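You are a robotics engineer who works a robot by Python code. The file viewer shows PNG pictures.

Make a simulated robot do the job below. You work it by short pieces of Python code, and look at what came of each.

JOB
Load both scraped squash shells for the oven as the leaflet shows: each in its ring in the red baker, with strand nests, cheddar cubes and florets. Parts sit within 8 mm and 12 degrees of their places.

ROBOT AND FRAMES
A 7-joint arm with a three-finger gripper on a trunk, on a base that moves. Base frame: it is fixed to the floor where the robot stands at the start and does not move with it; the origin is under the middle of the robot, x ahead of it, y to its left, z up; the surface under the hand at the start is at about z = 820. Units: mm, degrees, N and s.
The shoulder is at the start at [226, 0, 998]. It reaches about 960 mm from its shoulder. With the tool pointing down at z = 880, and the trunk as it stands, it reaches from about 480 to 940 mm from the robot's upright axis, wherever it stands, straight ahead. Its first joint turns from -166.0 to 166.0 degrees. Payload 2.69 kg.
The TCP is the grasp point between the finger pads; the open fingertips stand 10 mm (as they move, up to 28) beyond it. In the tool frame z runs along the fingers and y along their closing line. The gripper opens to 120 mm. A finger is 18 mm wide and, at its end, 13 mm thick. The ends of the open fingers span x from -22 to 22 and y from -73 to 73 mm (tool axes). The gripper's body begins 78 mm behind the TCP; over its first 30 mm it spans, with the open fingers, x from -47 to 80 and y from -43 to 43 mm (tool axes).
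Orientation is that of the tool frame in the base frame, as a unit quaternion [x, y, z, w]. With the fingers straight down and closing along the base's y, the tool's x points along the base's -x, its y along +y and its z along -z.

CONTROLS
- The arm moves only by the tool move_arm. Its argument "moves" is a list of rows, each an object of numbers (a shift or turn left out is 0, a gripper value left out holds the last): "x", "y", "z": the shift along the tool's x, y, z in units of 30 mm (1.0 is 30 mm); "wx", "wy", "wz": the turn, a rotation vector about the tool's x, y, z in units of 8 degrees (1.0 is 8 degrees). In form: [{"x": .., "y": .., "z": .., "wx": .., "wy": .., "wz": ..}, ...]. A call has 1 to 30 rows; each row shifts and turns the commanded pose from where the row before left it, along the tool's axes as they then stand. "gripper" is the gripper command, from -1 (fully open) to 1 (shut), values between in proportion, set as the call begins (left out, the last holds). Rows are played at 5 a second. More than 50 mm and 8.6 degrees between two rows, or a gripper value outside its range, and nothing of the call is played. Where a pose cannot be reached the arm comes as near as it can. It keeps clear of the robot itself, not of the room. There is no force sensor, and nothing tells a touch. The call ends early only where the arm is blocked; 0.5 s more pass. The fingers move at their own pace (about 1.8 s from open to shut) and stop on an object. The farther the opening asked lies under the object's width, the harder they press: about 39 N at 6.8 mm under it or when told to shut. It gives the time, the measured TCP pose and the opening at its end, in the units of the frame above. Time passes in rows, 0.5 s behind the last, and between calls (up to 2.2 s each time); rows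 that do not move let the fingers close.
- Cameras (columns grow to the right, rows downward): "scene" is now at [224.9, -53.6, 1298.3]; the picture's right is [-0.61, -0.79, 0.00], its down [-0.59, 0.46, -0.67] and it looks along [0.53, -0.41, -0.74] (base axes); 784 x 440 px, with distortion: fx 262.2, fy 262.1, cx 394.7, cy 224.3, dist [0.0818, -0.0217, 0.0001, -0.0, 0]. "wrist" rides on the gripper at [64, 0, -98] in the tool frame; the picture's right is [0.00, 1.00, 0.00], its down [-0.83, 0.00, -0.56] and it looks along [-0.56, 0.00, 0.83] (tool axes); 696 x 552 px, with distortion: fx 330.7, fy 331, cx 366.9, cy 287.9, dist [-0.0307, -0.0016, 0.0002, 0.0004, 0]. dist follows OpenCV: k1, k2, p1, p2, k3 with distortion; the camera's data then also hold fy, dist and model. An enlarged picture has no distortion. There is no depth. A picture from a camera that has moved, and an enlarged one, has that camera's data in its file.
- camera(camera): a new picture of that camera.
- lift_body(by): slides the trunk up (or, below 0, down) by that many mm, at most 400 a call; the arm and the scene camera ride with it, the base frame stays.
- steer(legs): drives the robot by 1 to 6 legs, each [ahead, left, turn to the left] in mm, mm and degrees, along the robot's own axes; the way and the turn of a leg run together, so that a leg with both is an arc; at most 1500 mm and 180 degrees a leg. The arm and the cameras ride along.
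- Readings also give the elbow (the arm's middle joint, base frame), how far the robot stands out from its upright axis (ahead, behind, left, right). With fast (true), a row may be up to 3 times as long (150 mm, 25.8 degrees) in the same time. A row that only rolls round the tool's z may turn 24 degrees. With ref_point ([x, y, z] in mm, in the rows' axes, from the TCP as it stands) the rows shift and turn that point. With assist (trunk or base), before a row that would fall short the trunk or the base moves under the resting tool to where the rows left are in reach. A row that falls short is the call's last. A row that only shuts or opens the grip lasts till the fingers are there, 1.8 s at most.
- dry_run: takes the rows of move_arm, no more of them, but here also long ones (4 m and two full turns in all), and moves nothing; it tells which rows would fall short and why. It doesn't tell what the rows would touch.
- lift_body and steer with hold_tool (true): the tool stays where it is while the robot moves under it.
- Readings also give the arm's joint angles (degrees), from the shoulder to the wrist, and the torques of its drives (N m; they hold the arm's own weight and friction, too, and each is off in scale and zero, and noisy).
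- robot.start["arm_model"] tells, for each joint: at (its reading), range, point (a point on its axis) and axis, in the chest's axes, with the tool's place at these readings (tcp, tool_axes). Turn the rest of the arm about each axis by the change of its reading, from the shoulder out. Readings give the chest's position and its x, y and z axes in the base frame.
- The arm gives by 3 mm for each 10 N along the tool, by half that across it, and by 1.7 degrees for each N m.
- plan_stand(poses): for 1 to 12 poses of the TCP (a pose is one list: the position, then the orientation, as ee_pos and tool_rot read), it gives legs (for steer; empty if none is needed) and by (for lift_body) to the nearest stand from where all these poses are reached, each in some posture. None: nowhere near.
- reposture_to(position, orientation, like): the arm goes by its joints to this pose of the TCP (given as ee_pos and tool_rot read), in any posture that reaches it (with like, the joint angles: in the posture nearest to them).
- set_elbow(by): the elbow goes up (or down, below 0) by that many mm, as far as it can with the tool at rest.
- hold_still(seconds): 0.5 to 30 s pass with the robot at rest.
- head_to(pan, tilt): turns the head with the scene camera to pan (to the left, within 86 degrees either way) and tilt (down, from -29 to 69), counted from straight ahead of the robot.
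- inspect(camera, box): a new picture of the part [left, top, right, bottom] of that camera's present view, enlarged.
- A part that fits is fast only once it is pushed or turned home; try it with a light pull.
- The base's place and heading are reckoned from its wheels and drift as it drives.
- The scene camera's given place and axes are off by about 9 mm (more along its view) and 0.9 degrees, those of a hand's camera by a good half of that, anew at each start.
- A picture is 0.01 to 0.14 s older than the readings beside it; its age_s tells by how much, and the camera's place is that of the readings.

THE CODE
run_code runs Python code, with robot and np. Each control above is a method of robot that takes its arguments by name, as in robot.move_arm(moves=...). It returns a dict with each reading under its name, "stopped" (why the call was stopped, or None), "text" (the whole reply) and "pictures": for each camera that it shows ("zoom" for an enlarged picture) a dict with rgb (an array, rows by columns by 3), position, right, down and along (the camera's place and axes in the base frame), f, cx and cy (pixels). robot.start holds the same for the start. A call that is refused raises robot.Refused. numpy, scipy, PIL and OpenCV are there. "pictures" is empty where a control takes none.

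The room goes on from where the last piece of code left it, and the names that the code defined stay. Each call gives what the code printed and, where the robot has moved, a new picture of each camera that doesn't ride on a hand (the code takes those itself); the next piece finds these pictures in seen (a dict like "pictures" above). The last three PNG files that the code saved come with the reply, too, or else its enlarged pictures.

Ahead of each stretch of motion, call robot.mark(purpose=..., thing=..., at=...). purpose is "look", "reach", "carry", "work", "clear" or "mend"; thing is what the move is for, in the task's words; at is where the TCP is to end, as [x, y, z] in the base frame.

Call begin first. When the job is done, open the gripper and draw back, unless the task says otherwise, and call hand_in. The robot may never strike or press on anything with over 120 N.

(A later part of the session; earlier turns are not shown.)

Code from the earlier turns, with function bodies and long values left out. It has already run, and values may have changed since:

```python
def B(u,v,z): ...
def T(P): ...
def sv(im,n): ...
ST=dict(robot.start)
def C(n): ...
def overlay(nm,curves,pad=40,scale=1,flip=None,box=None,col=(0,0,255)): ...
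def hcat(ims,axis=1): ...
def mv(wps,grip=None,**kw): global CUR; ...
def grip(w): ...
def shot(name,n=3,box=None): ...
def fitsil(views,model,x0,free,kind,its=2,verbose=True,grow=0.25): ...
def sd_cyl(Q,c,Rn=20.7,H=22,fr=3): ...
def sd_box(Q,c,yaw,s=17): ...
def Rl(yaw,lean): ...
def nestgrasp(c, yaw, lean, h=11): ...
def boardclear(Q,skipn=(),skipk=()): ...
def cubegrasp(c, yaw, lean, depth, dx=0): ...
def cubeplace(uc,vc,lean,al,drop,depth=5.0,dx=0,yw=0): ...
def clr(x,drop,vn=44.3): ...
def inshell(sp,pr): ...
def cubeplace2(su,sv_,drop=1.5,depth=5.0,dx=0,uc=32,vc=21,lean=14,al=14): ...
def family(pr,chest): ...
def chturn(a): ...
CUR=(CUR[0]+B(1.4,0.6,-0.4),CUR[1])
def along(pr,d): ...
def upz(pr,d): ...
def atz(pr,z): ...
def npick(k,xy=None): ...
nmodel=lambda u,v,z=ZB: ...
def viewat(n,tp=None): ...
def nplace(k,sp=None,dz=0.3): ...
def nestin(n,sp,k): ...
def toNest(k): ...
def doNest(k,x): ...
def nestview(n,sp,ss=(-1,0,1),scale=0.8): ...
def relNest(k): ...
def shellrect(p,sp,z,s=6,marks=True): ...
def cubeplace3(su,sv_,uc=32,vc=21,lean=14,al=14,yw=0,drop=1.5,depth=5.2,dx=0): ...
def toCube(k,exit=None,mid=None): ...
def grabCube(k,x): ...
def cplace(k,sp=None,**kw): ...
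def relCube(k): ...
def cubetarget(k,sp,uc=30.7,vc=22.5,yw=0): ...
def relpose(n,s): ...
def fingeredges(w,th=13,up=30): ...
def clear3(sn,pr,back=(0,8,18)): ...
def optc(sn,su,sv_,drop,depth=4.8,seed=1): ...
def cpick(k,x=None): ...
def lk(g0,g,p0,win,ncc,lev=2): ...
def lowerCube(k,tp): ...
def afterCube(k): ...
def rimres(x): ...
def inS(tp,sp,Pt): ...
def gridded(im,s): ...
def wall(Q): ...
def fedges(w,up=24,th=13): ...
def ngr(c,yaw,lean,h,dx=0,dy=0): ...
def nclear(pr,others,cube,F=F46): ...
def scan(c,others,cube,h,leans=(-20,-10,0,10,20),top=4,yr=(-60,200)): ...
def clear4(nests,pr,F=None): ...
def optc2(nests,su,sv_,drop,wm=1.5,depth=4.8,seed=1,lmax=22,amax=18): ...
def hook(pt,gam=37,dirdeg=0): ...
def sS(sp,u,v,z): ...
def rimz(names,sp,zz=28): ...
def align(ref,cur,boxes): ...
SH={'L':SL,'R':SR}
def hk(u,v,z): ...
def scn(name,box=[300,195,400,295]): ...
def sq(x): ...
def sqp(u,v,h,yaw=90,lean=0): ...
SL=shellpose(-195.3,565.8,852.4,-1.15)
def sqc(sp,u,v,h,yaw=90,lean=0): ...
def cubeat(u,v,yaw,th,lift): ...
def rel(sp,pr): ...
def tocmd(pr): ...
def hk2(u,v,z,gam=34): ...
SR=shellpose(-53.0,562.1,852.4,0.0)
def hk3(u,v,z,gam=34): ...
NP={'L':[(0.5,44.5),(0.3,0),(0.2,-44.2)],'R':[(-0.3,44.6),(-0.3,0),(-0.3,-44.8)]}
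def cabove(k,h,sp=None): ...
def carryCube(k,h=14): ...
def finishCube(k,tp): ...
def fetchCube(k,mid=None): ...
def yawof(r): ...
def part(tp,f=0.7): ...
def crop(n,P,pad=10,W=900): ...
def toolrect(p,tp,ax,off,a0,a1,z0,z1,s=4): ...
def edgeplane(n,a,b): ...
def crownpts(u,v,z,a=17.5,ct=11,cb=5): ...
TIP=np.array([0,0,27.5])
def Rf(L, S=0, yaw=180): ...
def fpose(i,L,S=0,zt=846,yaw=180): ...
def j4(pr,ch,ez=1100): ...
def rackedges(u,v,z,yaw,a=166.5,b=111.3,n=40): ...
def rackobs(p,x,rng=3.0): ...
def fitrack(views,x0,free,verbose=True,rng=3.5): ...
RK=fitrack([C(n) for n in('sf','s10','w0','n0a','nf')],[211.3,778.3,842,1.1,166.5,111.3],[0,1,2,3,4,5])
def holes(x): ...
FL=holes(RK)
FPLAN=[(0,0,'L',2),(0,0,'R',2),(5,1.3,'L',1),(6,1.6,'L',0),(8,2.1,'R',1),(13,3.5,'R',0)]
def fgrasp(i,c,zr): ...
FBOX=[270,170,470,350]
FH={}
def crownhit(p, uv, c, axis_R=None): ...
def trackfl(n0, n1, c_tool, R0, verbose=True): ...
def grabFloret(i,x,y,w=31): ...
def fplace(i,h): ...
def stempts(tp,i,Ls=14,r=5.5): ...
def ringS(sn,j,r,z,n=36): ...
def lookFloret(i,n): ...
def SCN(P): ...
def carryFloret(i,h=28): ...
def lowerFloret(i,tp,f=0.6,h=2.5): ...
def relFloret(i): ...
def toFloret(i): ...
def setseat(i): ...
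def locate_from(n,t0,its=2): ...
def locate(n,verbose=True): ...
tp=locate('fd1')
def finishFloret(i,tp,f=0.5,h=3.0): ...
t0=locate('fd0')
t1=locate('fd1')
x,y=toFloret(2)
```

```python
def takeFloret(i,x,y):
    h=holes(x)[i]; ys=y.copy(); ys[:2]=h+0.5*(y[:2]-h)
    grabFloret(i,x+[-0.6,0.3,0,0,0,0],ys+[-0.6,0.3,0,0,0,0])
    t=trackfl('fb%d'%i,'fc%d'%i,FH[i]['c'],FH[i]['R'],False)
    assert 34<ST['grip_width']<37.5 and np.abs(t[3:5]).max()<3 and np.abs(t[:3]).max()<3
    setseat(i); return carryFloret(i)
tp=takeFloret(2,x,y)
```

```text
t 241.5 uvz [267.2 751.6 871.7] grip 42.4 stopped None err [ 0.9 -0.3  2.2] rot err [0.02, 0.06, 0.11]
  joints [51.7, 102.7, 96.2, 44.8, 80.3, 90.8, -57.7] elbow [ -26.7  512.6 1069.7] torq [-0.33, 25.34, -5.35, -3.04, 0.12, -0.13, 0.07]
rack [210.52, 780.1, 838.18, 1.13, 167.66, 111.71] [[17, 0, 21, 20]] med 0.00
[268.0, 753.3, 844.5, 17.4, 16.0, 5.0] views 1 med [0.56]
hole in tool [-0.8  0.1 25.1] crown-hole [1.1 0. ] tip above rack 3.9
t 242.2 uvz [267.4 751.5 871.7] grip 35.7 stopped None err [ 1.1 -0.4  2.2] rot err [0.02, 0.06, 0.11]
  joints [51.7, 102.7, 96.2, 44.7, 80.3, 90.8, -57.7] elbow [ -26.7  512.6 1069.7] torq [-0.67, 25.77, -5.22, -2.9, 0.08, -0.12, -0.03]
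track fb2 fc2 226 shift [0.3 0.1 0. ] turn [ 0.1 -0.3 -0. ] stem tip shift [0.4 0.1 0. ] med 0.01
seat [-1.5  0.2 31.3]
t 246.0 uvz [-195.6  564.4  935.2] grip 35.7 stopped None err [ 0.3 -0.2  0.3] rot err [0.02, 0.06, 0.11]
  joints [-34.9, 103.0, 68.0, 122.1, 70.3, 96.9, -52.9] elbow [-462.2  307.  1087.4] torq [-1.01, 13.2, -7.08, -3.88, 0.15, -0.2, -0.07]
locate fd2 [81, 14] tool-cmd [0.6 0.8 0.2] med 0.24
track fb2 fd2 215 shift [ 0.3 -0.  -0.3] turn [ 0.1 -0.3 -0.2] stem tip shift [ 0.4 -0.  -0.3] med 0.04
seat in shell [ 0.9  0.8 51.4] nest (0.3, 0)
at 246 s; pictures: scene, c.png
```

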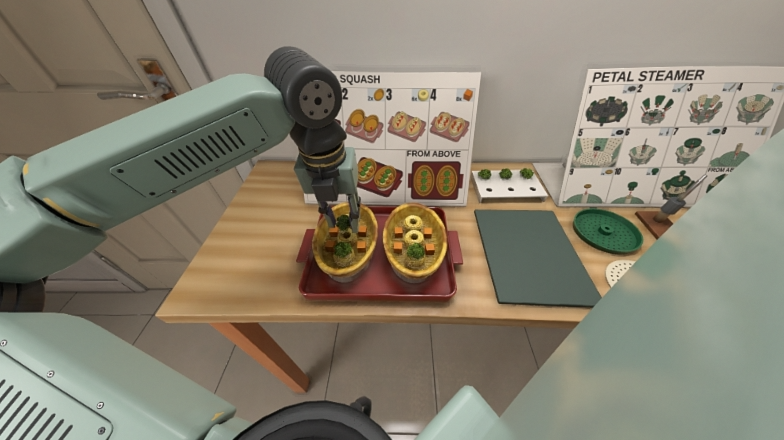

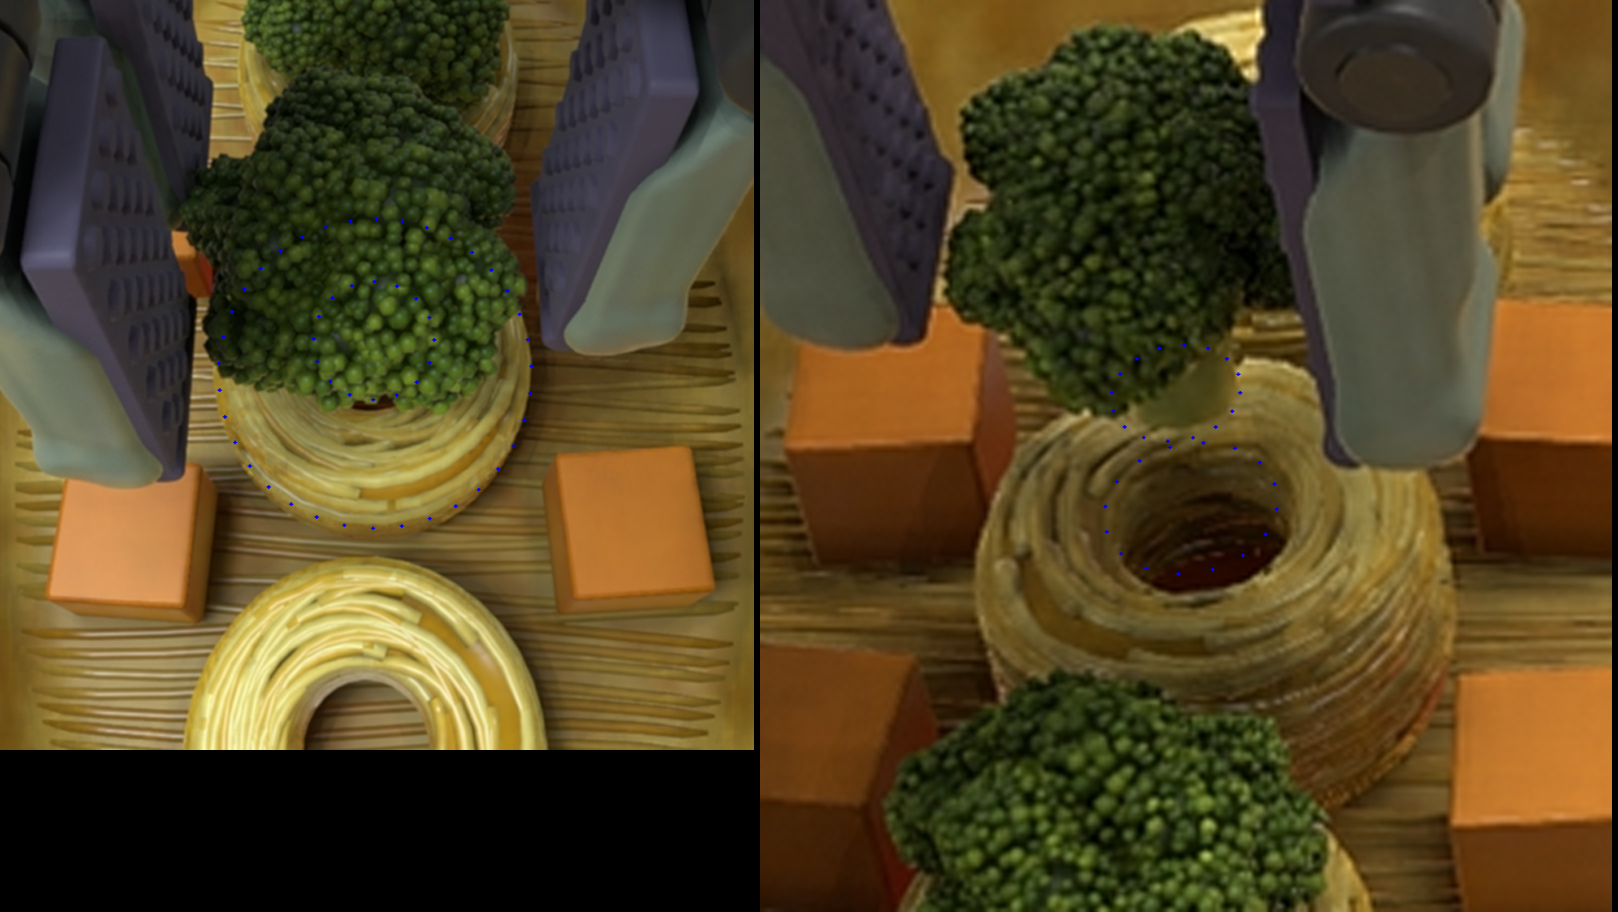

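```python
print(finishFloret(2,tp,f=0.9,h=1.5))
```

```text
t 247.5 uvz [-195.5  563.9  909.1] grip 35.7 stopped None err [1.  0.  0.9] rot err [0.02, 0.06, 0.11]
  joints [-35.2, 100.2, 70.9, 124.4, 73.9, 95.5, -53.7] elbow [-467.9  311.4 1070.7] torq [-0.93, 13.25, -6.97, -3.37, 0.14, -0.21, 0.08]
locate fe2 [76, 6] tool-cmd [0.6 0.8 0.7] med 0.22
track fb2 fe2 215 shift [ 0.3 -0.1 -0.4] turn [ 0.1 -0.3 -0.1] stem tip shift [ 0.4 -0.  -0.4] med 0.04
seat in shell [ 0.4  0.2 25.2] nest (0.3, 0)
clear [11.7  4.6 12.3 21. ]
t 248.0 uvz [-195.5  564.   908.9] grip 41.9 stopped None err [0.9 0.1 0.7] rot err [0.02, 0.06, 0.11]
  joints [-35.2, 100.2, 70.9, 124.4, 73.9, 95.4, -53.7] elbow [-467.9  311.4 1070.7] torq [-0.68, 13.41, -7.26, -3.36, 0.07, -0.08, 0.0]
track fb2 ff2 220 shift [ 0.6 -0.  -2.7] turn [ 0.  -0.1  0.3] stem tip shift [ 0.6 -0.  -2.7] med 0.03
True
at 248 s; pictures: scene, c.png
```

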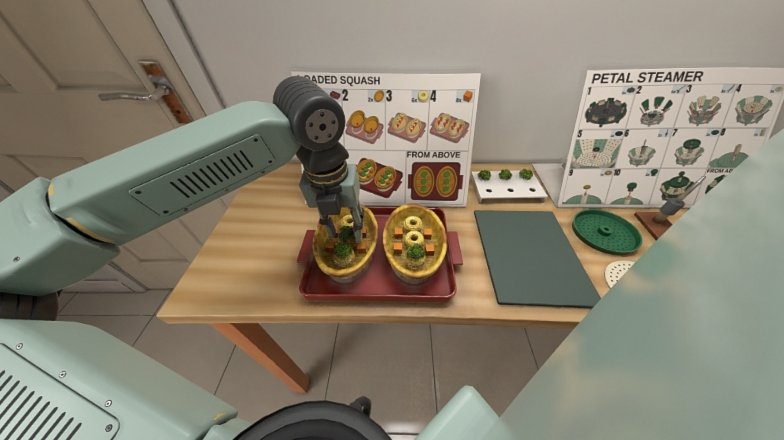

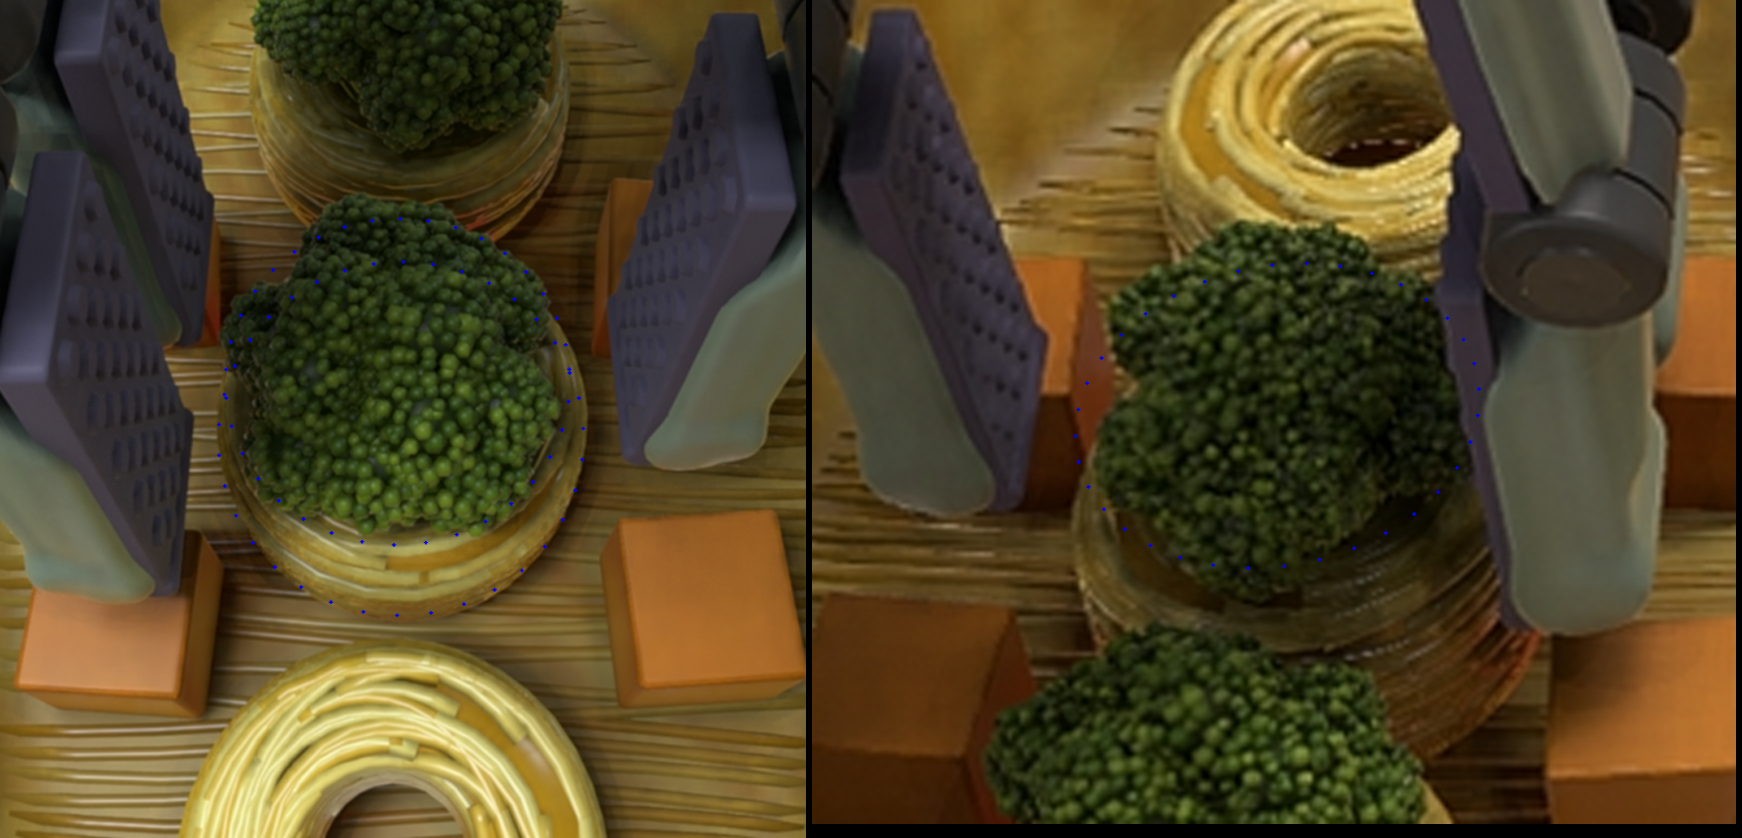

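```python
FPLAN[3]=(6,0,'L',0)
def toFloret(i):
    g=fgrasp(i,FL[i],841.0); robot.mark(purpose='reach',thing='floret %d'%(i+1),at=g[0].tolist())
    pre=along(g,-30); a=along(g,-58)
    w=[(*upz(CUR,46),22),(B(np.clip(FL[i][0]-45,160,215),705,960),g[1],50),(*a,26),pre]
    mv(w,acc=2.5,endslow=3,wmax=8.4)
    n='fa%d'%i; shot(n,3); x=fitrack([viewat(n)],RK,[0,1,2]); c=holes(x)[i]
    y=fitsil([viewat(n)],crownpts,[*c,x[2]+6.3,17.4,16,5],[0,1],'floret',grow=0.1); print('hole',np.round(c,1))
    sv(overlay(viewat(n),[crownpts(*c,x[2]+6.3,17.4,16,5)[6*36:7*36],rackedges(*x)[0]],scale=0.8,pad=60),'b.png')
    assert np.abs(x[:3]-RK[:3]).max()<3.5 and np.linalg.norm(y[:2]-c)<2.5
    return x,y
def carryFloret(i,h=28):
    sn=FPLAN[i][2]; pl=fplace(i,2); b=fplace(i,h); a=fplace(i,58)
    robot.mark(purpose='carry',thing='floret %d to its nest in the %s shell'%(i+1,'left' if sn=='L' else 'right'),at=pl[0].tolist())
    u,v,z=T(CUR[0]); up=upz(CUR,48)
    mv([(*up,22),(B(np.clip(u-45,158,215),705,z+84),CUR[1],50),(*a,22),b],acc=4,endslow=3.5,wmax=8.4)
    return lookFloret(i,'fd%d'%i)
x,y=toFloret(3)
```

```text
t 251.4 uvz [157.8 798.2 902.2] grip 41.9 stopped None err [ 3.1 -2.3  0.5] rot err [-0.12, -0.02, 0.16]
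  joints [39.1, 105.6, 94.7, 50.2, 79.7, 92.5, -50.8] elbow [-102.1  526.4 1088.3] torq [-1.34, 25.18, -5.94, -2.57, 0.19, -0.14, -0.06]
rack [208.09, 781.6, 839.86, 1.13, 167.66, 111.71] [[20, 40, 22, 40]] med 0.08
[151.2, 807.7, 846.2, 17.4, 16.0, 5.0] views 1 med [0.48]
hole [151.7 808.4]
at 251 s; pictures: scene, b.png
```

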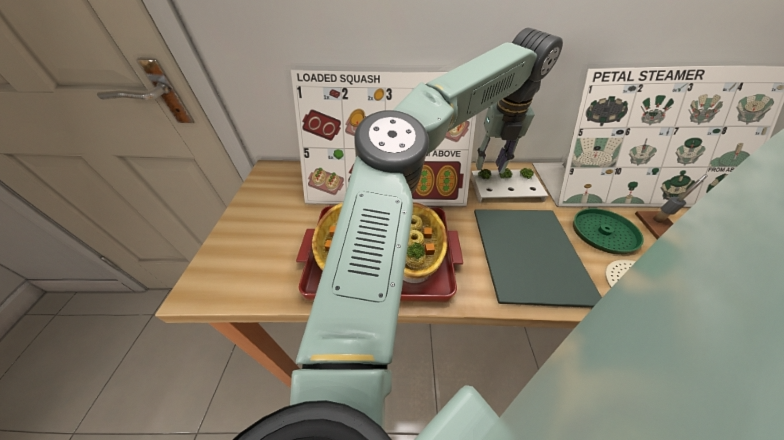

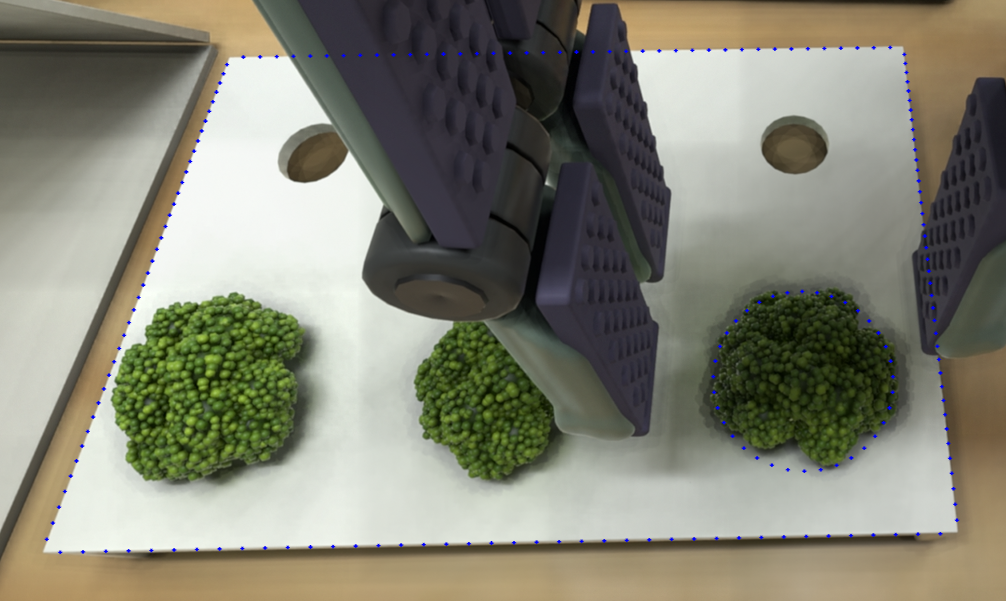

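```python
xs=x.copy(); xs[:3]=[209.5,780.9,839.4]; ys=y.copy(); ys[:2]=y[:2]+xs[:2]-x[:2]
xs[:2]+=[0.3,-0.2]; ys[:2]+=[0.3,-0.2]
def takeFloret(i,x,y,d=(-0.6,0.3)):
    h=holes(x)[i]; ys=y.copy(); ys[:2]=h+0.5*(y[:2]-h)
    g=fgrasp(i,0.5*(h+ys[:2])+d,x[2]); mv([g],vmax=11,acc=2.0)
    n='fb%d'%i; shot(n,3); x2=fitrack([viewat(n)],x,[0,1,2]); h=holes(x2)[i]
    ct=CUR[1].inv().apply(B(*h,x2[2]+6.3)-CUR[0]); FH[i]=dict(c=ct,R=CUR[1],zr=x2[2],pose=CUR)
    print('hole in tool',np.round(ct,1),'tip above rack %.1f'%((CUR[0]+CUR[1].apply(TIP))[2]-x2[2]))
    assert abs(ct[1]-0.4)<2.4 and abs(ct[0])<3
    grip(31); m='fc%d'%i; shot(m,4,FBOX); t=trackfl(n,m,ct,CUR[1])
    assert 34<ST['grip_width']<37.5 and np.abs(t[3:5]).max()<3 and np.abs(t[:3]).max()<3
    setseat(i); return carryFloret(i)
tp=takeFloret(3,xs,ys)
```

```text
t 252.8 uvz [153.5 802.7 872.4] grip 41.9 stopped None err [ 0.9 -2.3  2.2] rot err [-0.22, 0.02, 0.15]
  joints [38.2, 103.3, 95.7, 51.8, 80.7, 89.9, -51.2] elbow [-104.1  528.5 1075.2] torq [-0.85, 24.19, -5.76, -2.8, 0.03, -0.18, 0.08]
rack [208.76, 781.78, 838.45, 1.13, 167.66, 111.71] [[23, 38, 15, 24]] med 0.10
hole in tool [ 0.9 -0.3 25.7] tip above rack 4.5
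t 253.6 uvz [153.7 802.6 872.6] grip 35.5 stopped None err [ 1.1 -2.4  2.4] rot err [-0.22, 0.02, 0.15]
  joints [38.2, 103.3, 95.6, 51.8, 80.7, 89.9, -51.2] elbow [-104.1  528.5 1075.2] torq [-0.8, 24.55, -5.92, -2.93, 0.09, -0.06, 0.03]
track fb3 fc3 231 shift [ 0.4 -0.1 -0.2] turn [ 0.  -0.1 -0.5] stem tip shift [ 0.5 -0.1 -0.2] med 0.02
seat [-0.2  0.1 32. ]
t 257.2 uvz [-194.9  606.1  937.8] grip 35.5 stopped None err [-0.9 -1.1  2.4] rot err [-0.22, 0.02, 0.15]
  joints [-30.3, 105.2, 71.3, 115.3, 72.7, 95.7, -50.3] elbow [-447.5  336.5 1097.7] torq [-0.62, 14.46, -7.48, -3.77, 0.15, -0.2, 0.01]
locate fd3 [49, 15] tool-cmd [-0.1  0.1  1.8] med 0.43
track fb3 fd3 217 shift [ 0.5 -0.4 -0.9] turn [-0.1 -0.1 -0.6] stem tip shift [ 0.5 -0.4 -0.9] med 0.04
seat in shell [ 0.5 44.7 53. ] nest (0.5, 44.5)
at 257 s; pictures: scene, c.png
```

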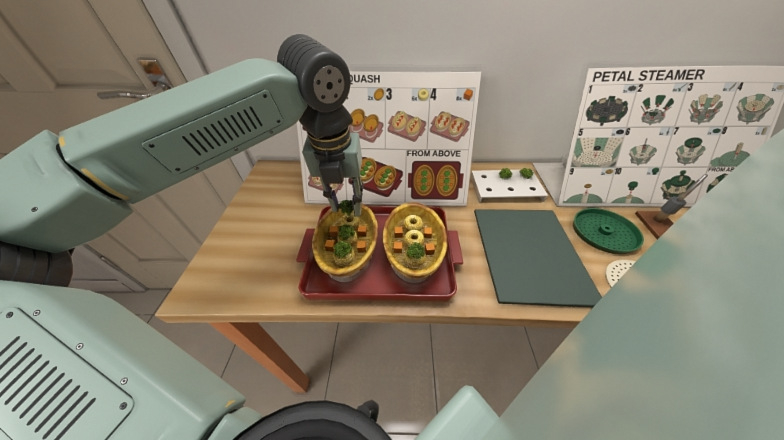

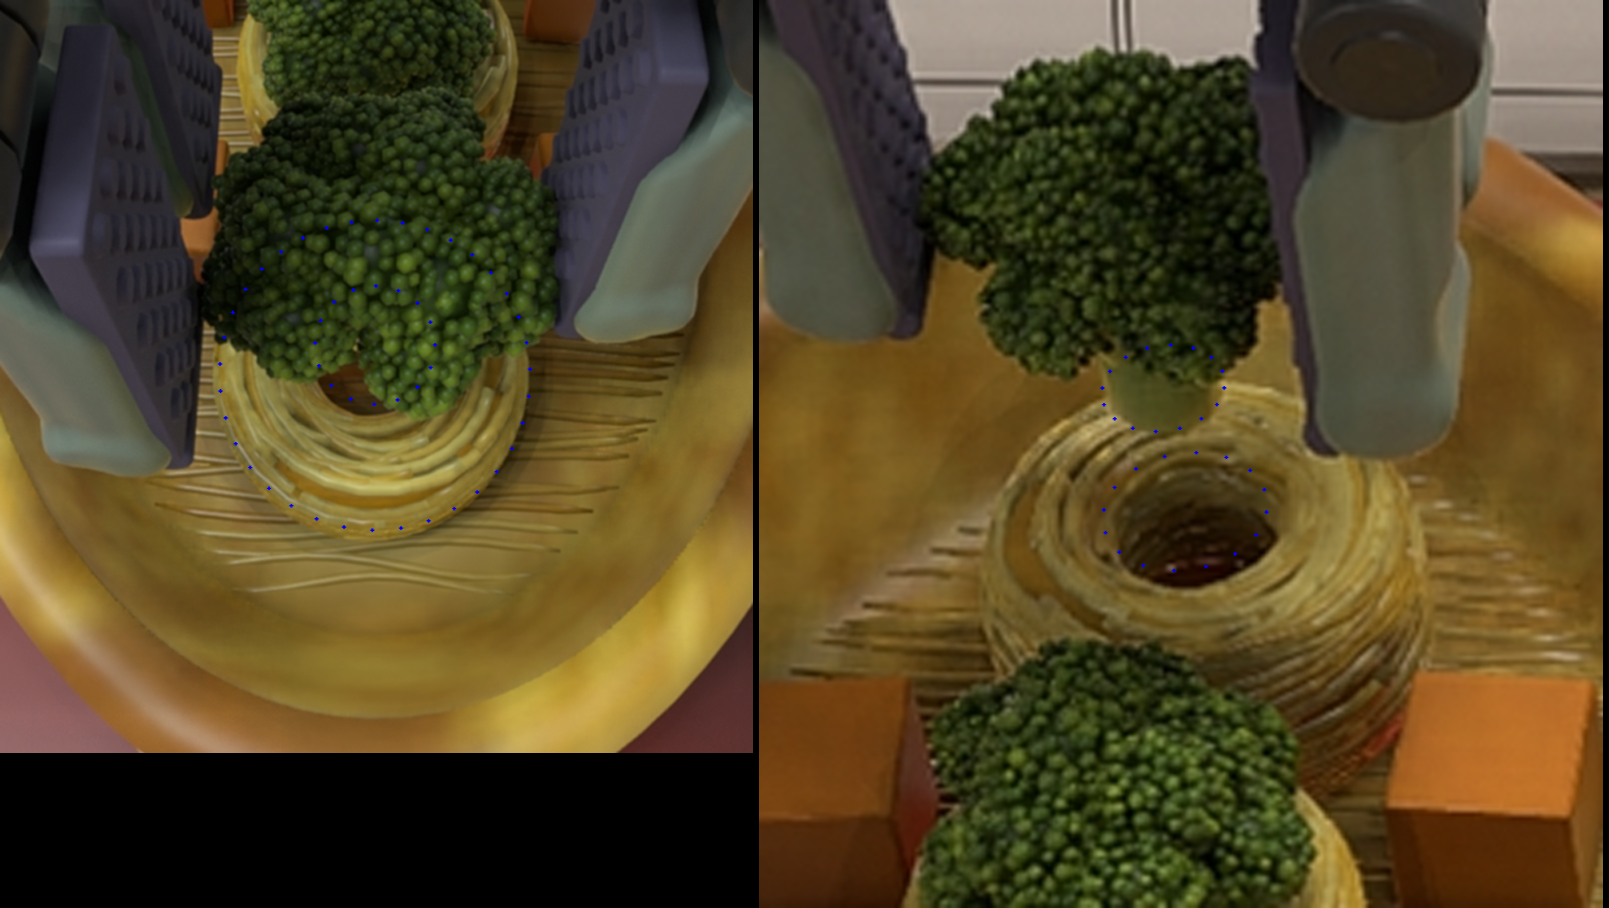

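```python
NP['L'][0]=(0.9,44.7); print(finishFloret(3,tp,f=0.5,h=2.0))
```

```text
t 258.5 uvz [-194.   607.1  911.1] grip 35.5 stopped None err [-0.5 -0.2  2.6] rot err [-0.22, 0.02, 0.15]
  joints [-30.4, 103.5, 74.2, 117.2, 75.3, 93.4, -51.1] elbow [-451.4  334.2 1087.7] torq [-0.73, 14.01, -7.53, -3.65, 0.14, -0.17, -0.01]
locate fe3 [40, 1] tool-cmd [0.9 0.5 0.5] med 0.33
track fb3 fe3 225 shift [ 0.5 -0.4 -0.9] turn [-0.  -0.2 -0.5] stem tip shift [ 0.5 -0.4 -0.9] med 0.05
seat in shell [ 1.9 45.2 24.7] nest (0.9, 44.7)
clear [ 4.7 12.7 51.   3.2]
t 259.5 uvz [-194.   607.1  911.2] grip 42.5 stopped None err [-0.5 -0.2  2.7] rot err [-0.22, 0.02, 0.15]
  joints [-30.4, 103.5, 74.2, 117.2, 75.3, 93.4, -51.1] elbow [-451.4  334.2 1087.7] torq [-0.68, 14.36, -7.4, -3.52, 0.1, -0.1, 0.01]
track fb3 ff3 223 shift [ 0.2 -0.7 -3.8] turn [-0.2 -0.1 -1.7] stem tip shift [ 0.2 -0.8 -3.8] med 0.05
True
at 260 s; pictures: scene, c.png
```

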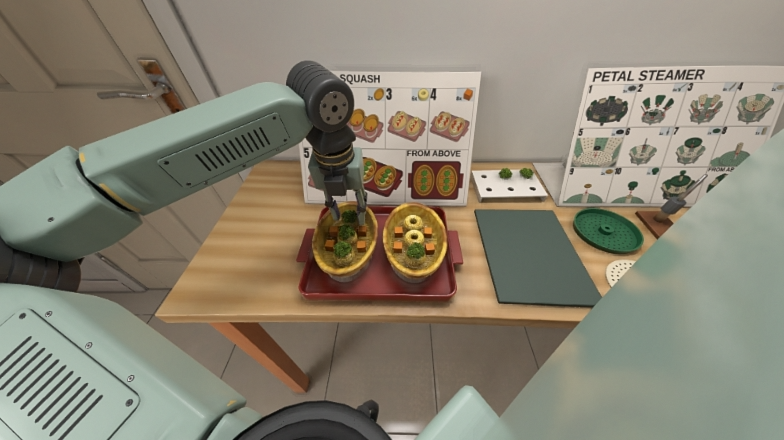

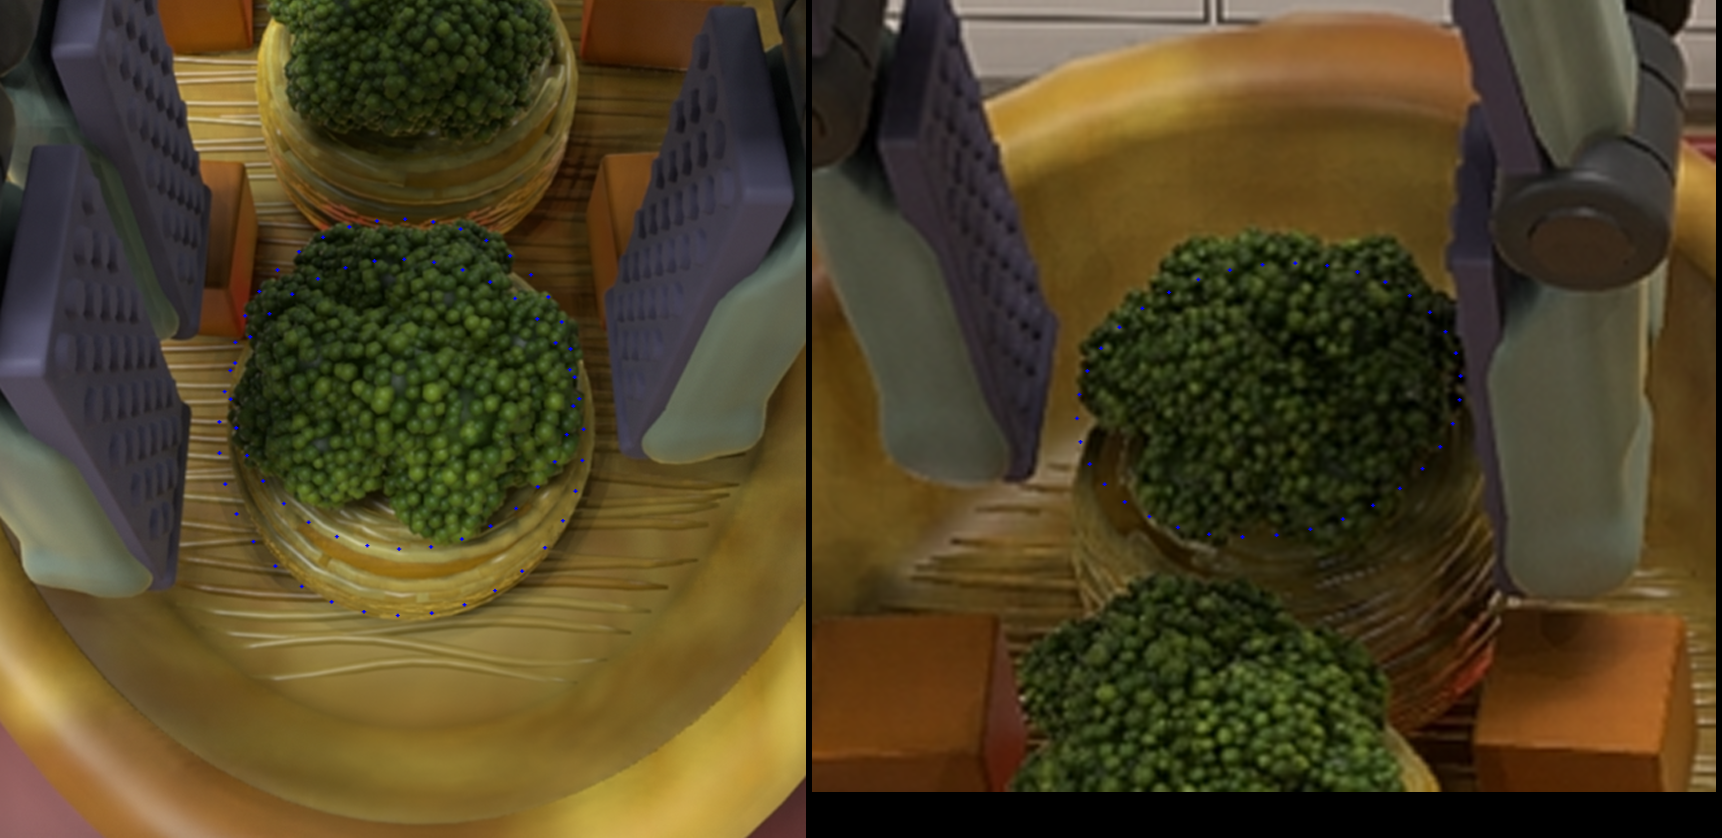

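```python
x,y=toFloret(4)
```

```text
t 263.0 uvz [210.9 800.  903.5] grip 42.5 stopped None err [2.3 0.3 2. ] rot err [0.07, -0.24, -0.31]
  joints [47.0, 104.5, 95.2, 41.9, 81.2, 90.9, -50.7] elbow [ -50.6  519.4 1080.7] torq [-1.28, 26.02, -5.13, -2.25, 0.2, -0.28, -0.03]
rack [208.39, 779.69, 840.01, 1.13, 167.66, 111.71] [[24, 40, 24, 15]] med 0.11
[208.0, 806.8, 846.3, 17.4, 16.0, 5.0] views 1 med [0.59]
hole [207.8 807.6]
at 263 s; pictures: scene, b.png
```

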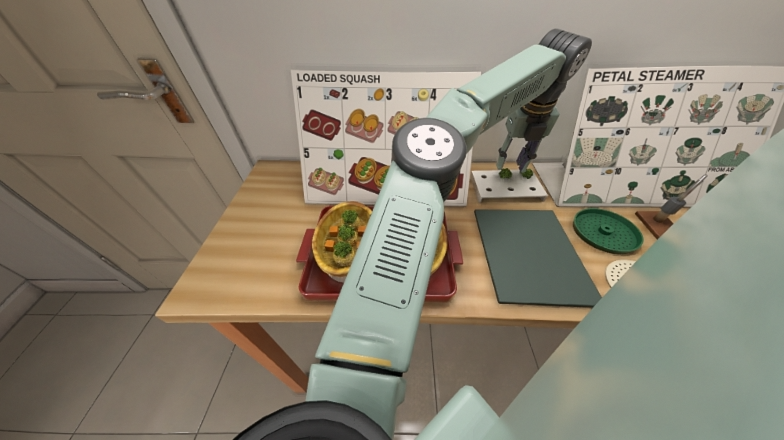

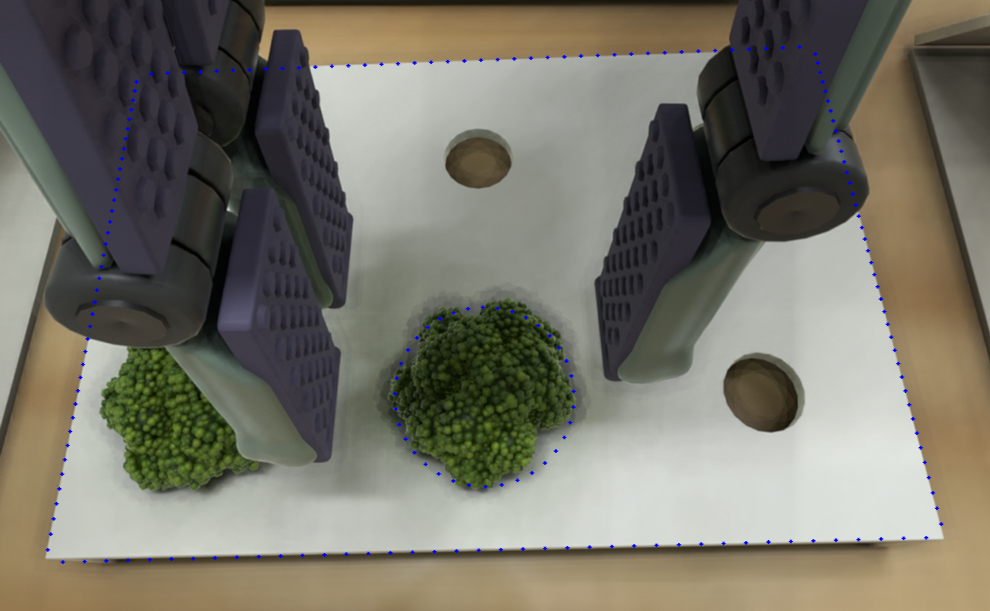

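```python
xs=x.copy(); xs[:3]=[209.0,780.2,839.2]; ys=y.copy(); ys[:2]=y[:2]+xs[:2]-x[:2]
tp=takeFloret(4,xs,ys,d=(-0.4,0.2))
```

```text
t 264.4 uvz [208.1 805.6 871.8] grip 42.5 stopped None err [1.  0.9 1.8] rot err [0.02, 0.01, -0.05]
  joints [46.0, 102.3, 96.0, 43.7, 82.1, 88.3, -51.3] elbow [ -58.5  520.3 1065.1] torq [-0.88, 25.16, -5.21, -2.58, 0.09, -0.04, 0.04]
rack [209.24, 779.98, 838.41, 1.13, 167.66, 111.71] [[27, 40, 29, 22]] med 0.11
hole in tool [-0.3  0.6 25.6] tip above rack 4.4
t 265.1 uvz [208.3 805.5 872. ] grip 35.6 stopped None err [1.1 0.9 2. ] rot err [0.03, 0.01, -0.16]
  joints [46.1, 102.3, 96.0, 43.6, 82.1, 88.3, -51.3] elbow [ -58.5  520.3 1065.1] torq [-0.84, 25.38, -5.51, -2.9, 0.08, -0.1, -0.01]
track fb4 fc4 230 shift [-0.5 -0.1 -0.1] turn [-0.1 -0.  -0.2] stem tip shift [-0.5 -0.1 -0.1] med 0.02
seat [-1.5 -0.1 31.7]
t 268.4 uvz [-52.6 559.4 938.1] grip 35.6 stopped None err [1.7 0.2 2.9] rot err [0.11, -0.14, -0.3]
  joints [-15.1, 105.7, 68.2, 124.1, 71.7, 94.5, -74.9] elbow [-397.1  408.5 1106.1] torq [-1.47, 12.58, -7.15, -4.79, 0.17, -0.17, 0.07]
locate fd4 [62, 82] tool-cmd [1.5 1.7 1.7] med 0.28
track fb4 fd4 204 shift [-0.4 -0.4 -1.1] turn [-0.3  0.  -0.2] stem tip shift [-0.4 -0.5 -1.1] med 0.06
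seat in shell [ 1.1  1.6 52.9] nest (-0.3, 0)
at 268 s; pictures: scene, c.png
```

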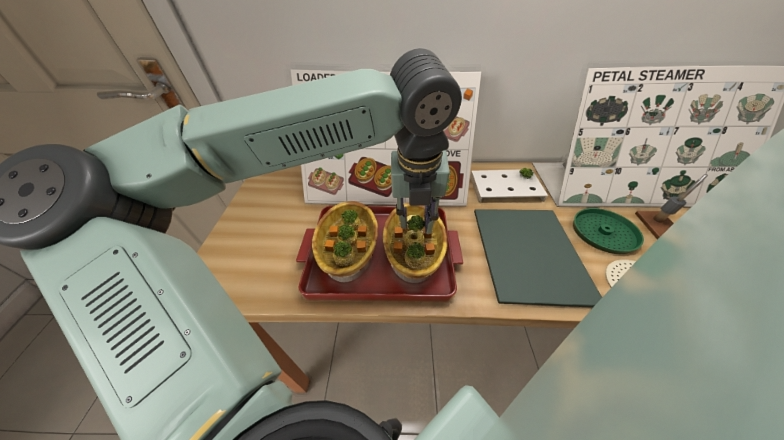

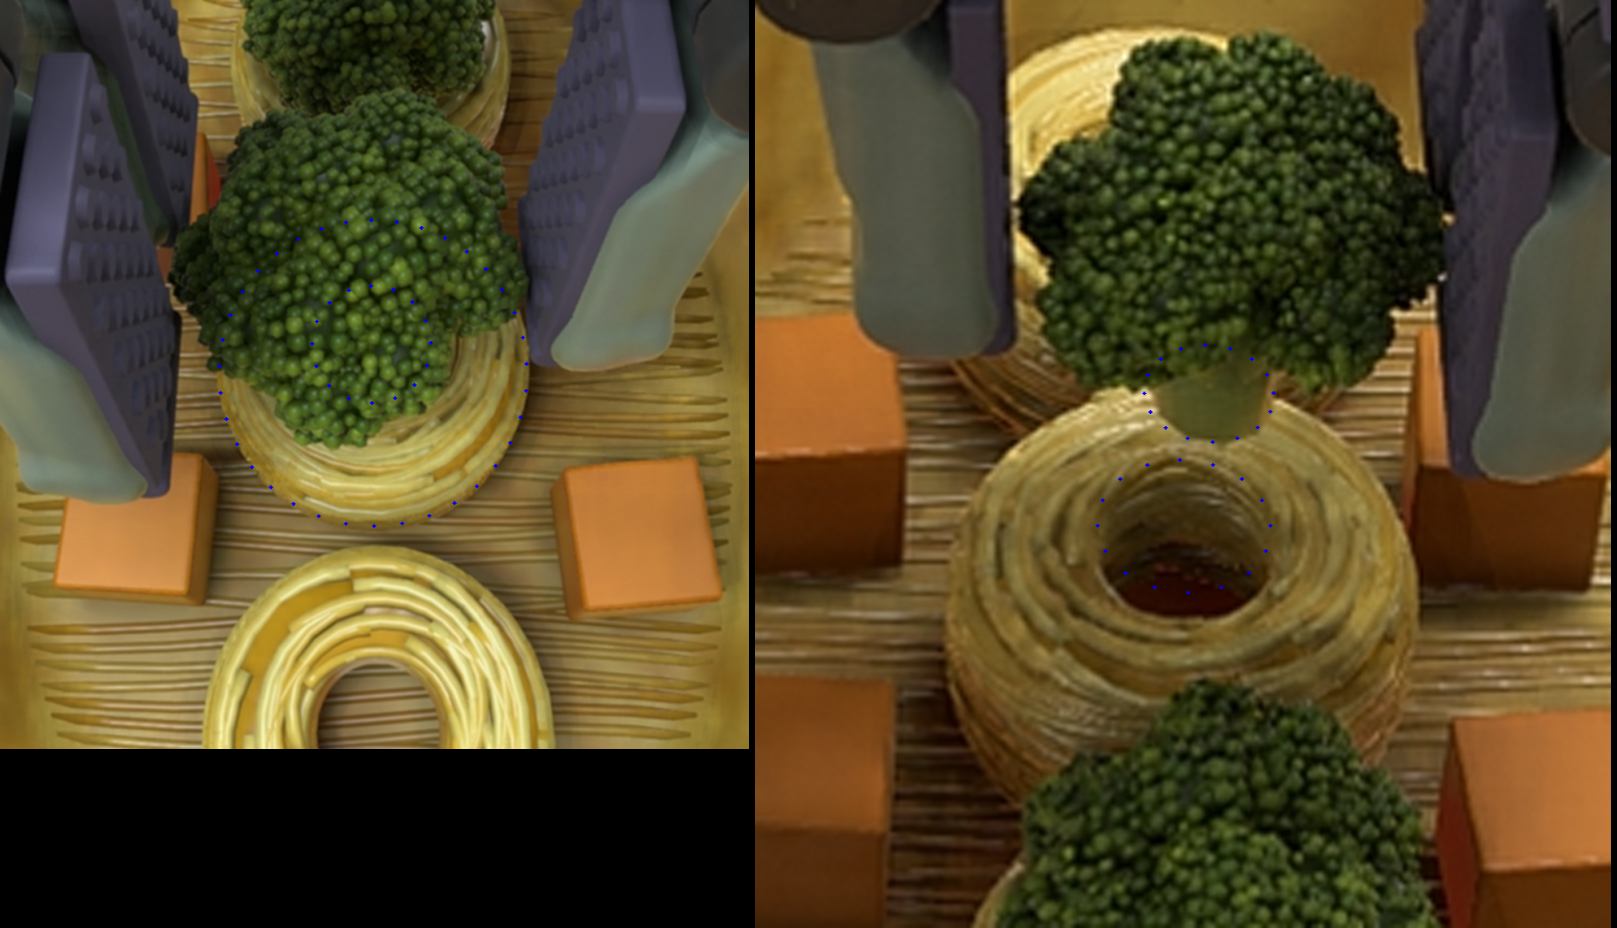

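```python
print(finishFloret(4,tp,f=0.8,h=2.0))
```

```text
t 269.7 uvz [-54.8 557.8 910. ] grip 35.6 stopped None err [ 0.8 -0.1  2.2] rot err [0.18, -0.28, -0.3]
  joints [-15.7, 104.0, 71.3, 126.7, 74.7, 92.2, -75.9] elbow [-400.8  407.8 1092.1] torq [-1.11, 12.9, -7.02, -4.17, 0.3, -0.17, -0.02]
locate fe4 [45, 78] tool-cmd [1.5 0.5 1.4] med 0.26
track fb4 fe4 218 shift [-0.4 -0.4 -1.1] turn [-0.2 -0.  -0.2] stem tip shift [-0.4 -0.5 -1.1] med 0.06
seat in shell [-0.1 -0.9 25.2] nest (-0.3, 0)
clear [14.3  4.5 11.6 21.1]
t 270.3 uvz [-54.7 557.7 910.1] grip 42.4 stopped None err [ 0.8 -0.2  2.3] rot err [0.18, -0.28, -0.3]
  joints [-15.7, 104.0, 71.3, 126.7, 74.7, 92.1, -75.8] elbow [-400.8  407.8 1092.1] torq [-0.7, 13.2, -6.85, -4.38, 0.19, -0.08, 0.04]
track fb4 ff4 216 shift [-0.   0.2 -3.4] turn [-0.1  0.2 -0.7] stem tip shift [-0.1  0.2 -3.4] med 0.06
True
at 270 s; pictures: scene, c.png
```

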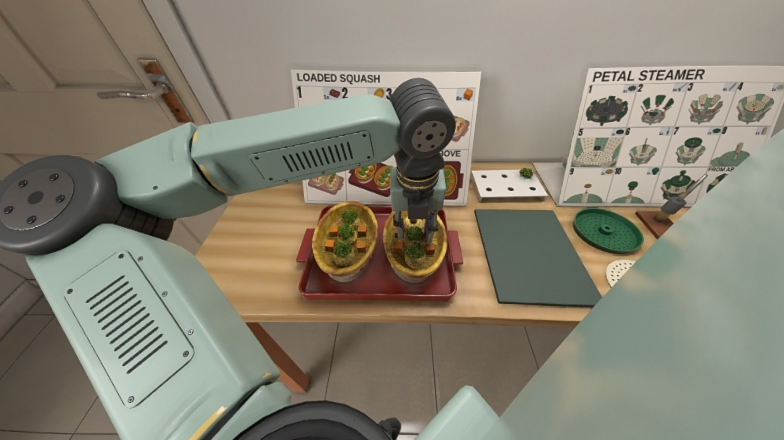

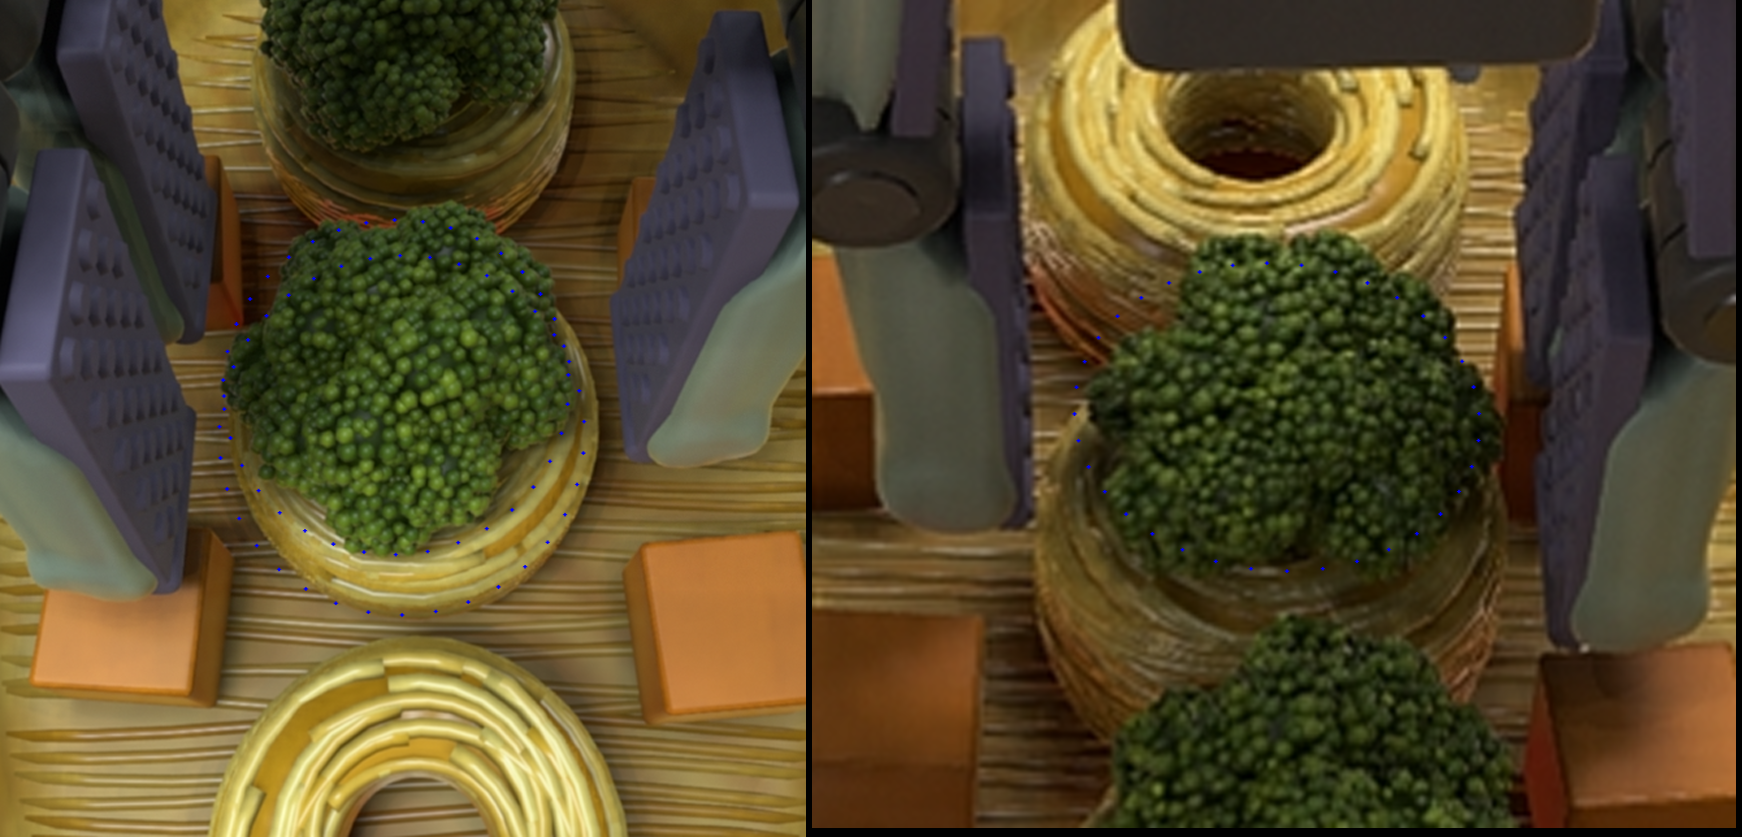

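```python
g=fgrasp(5,FL[5],839.5); chN=(np.array(ST['chest position']),np.array(ST['chest axes']).T); print(chN[0])
seq=[upz(CUR,46),(B(215,705,960),g[1]),along(g,-58),along(g,-30),g,upz(g,25),upz(g,48),(B(215,705,955),g[1])]
rows=[];prev=CUR
for c in seq:
    d=prev[1].inv().apply(c[0]-prev[0])/30; w=np.degrees((prev[1].inv()*c[1]).as_rotvec())/8
    rows.append(dict(x=float(d[0]),y=float(d[1]),z=float(d[2]),wx=float(w[0]),wy=float(w[1]),wz=float(w[2])));prev=c
t=robot.dry_run(moves=rows)['text']; print(t)
print([j4(c,chN,1070) for c in (g,upz(g,35))])
if 'every row is in reach' in t: x,y=toFloret(5)
```

```text
[125.8   1.1 994.7]
every row is in reach
[([53, 103, 101, 39, 81, 83, -53], np.float64(0.0)), ([55, 102, 90, 35, 91, 89, -51], np.float64(0.0))]
t 273.5 uvz [266.8 794.7 904. ] grip 42.4 stopped None err [ 3.7 -1.   2. ] rot err [0.26, -0.31, -0.24]
  joints [53.3, 103.6, 94.0, 38.9, 86.7, 87.9, -53.6] elbow [ -16.1  505.9 1074.3] torq [-1.29, 26.61, -4.85, -2.13, 0.31, -0.37, -0.03]
rack [206.84, 781.86, 838.72, 1.13, 167.66, 111.71] [[31, 40, 40, 19]] med 0.22
[263.1, 810.5, 845.0, 17.4, 16.0, 5.0] views 1 med [0.56]
hole [262.2 810.9]
Traceback (most recent call last):
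  File "code139", line 9, in <module>
    if 'every row is in reach' in t: x,y=toFloret(5)
                                         ~~~~~~~~^^^
  File "code133", line 10, in toFloret
    assert np.abs(x[:3]-RK[:3]).max()<3.5 and np.linalg.norm(y[:2]-c)<2.5
           ^^^^^^^^^^^^^^^^^^^^^^^^^^^^^^^^^^^^^^^^^^^^^^^^^^^^^^^^^^^^^^
AssertionError
at 274 s; pictures: scene, b.png
```

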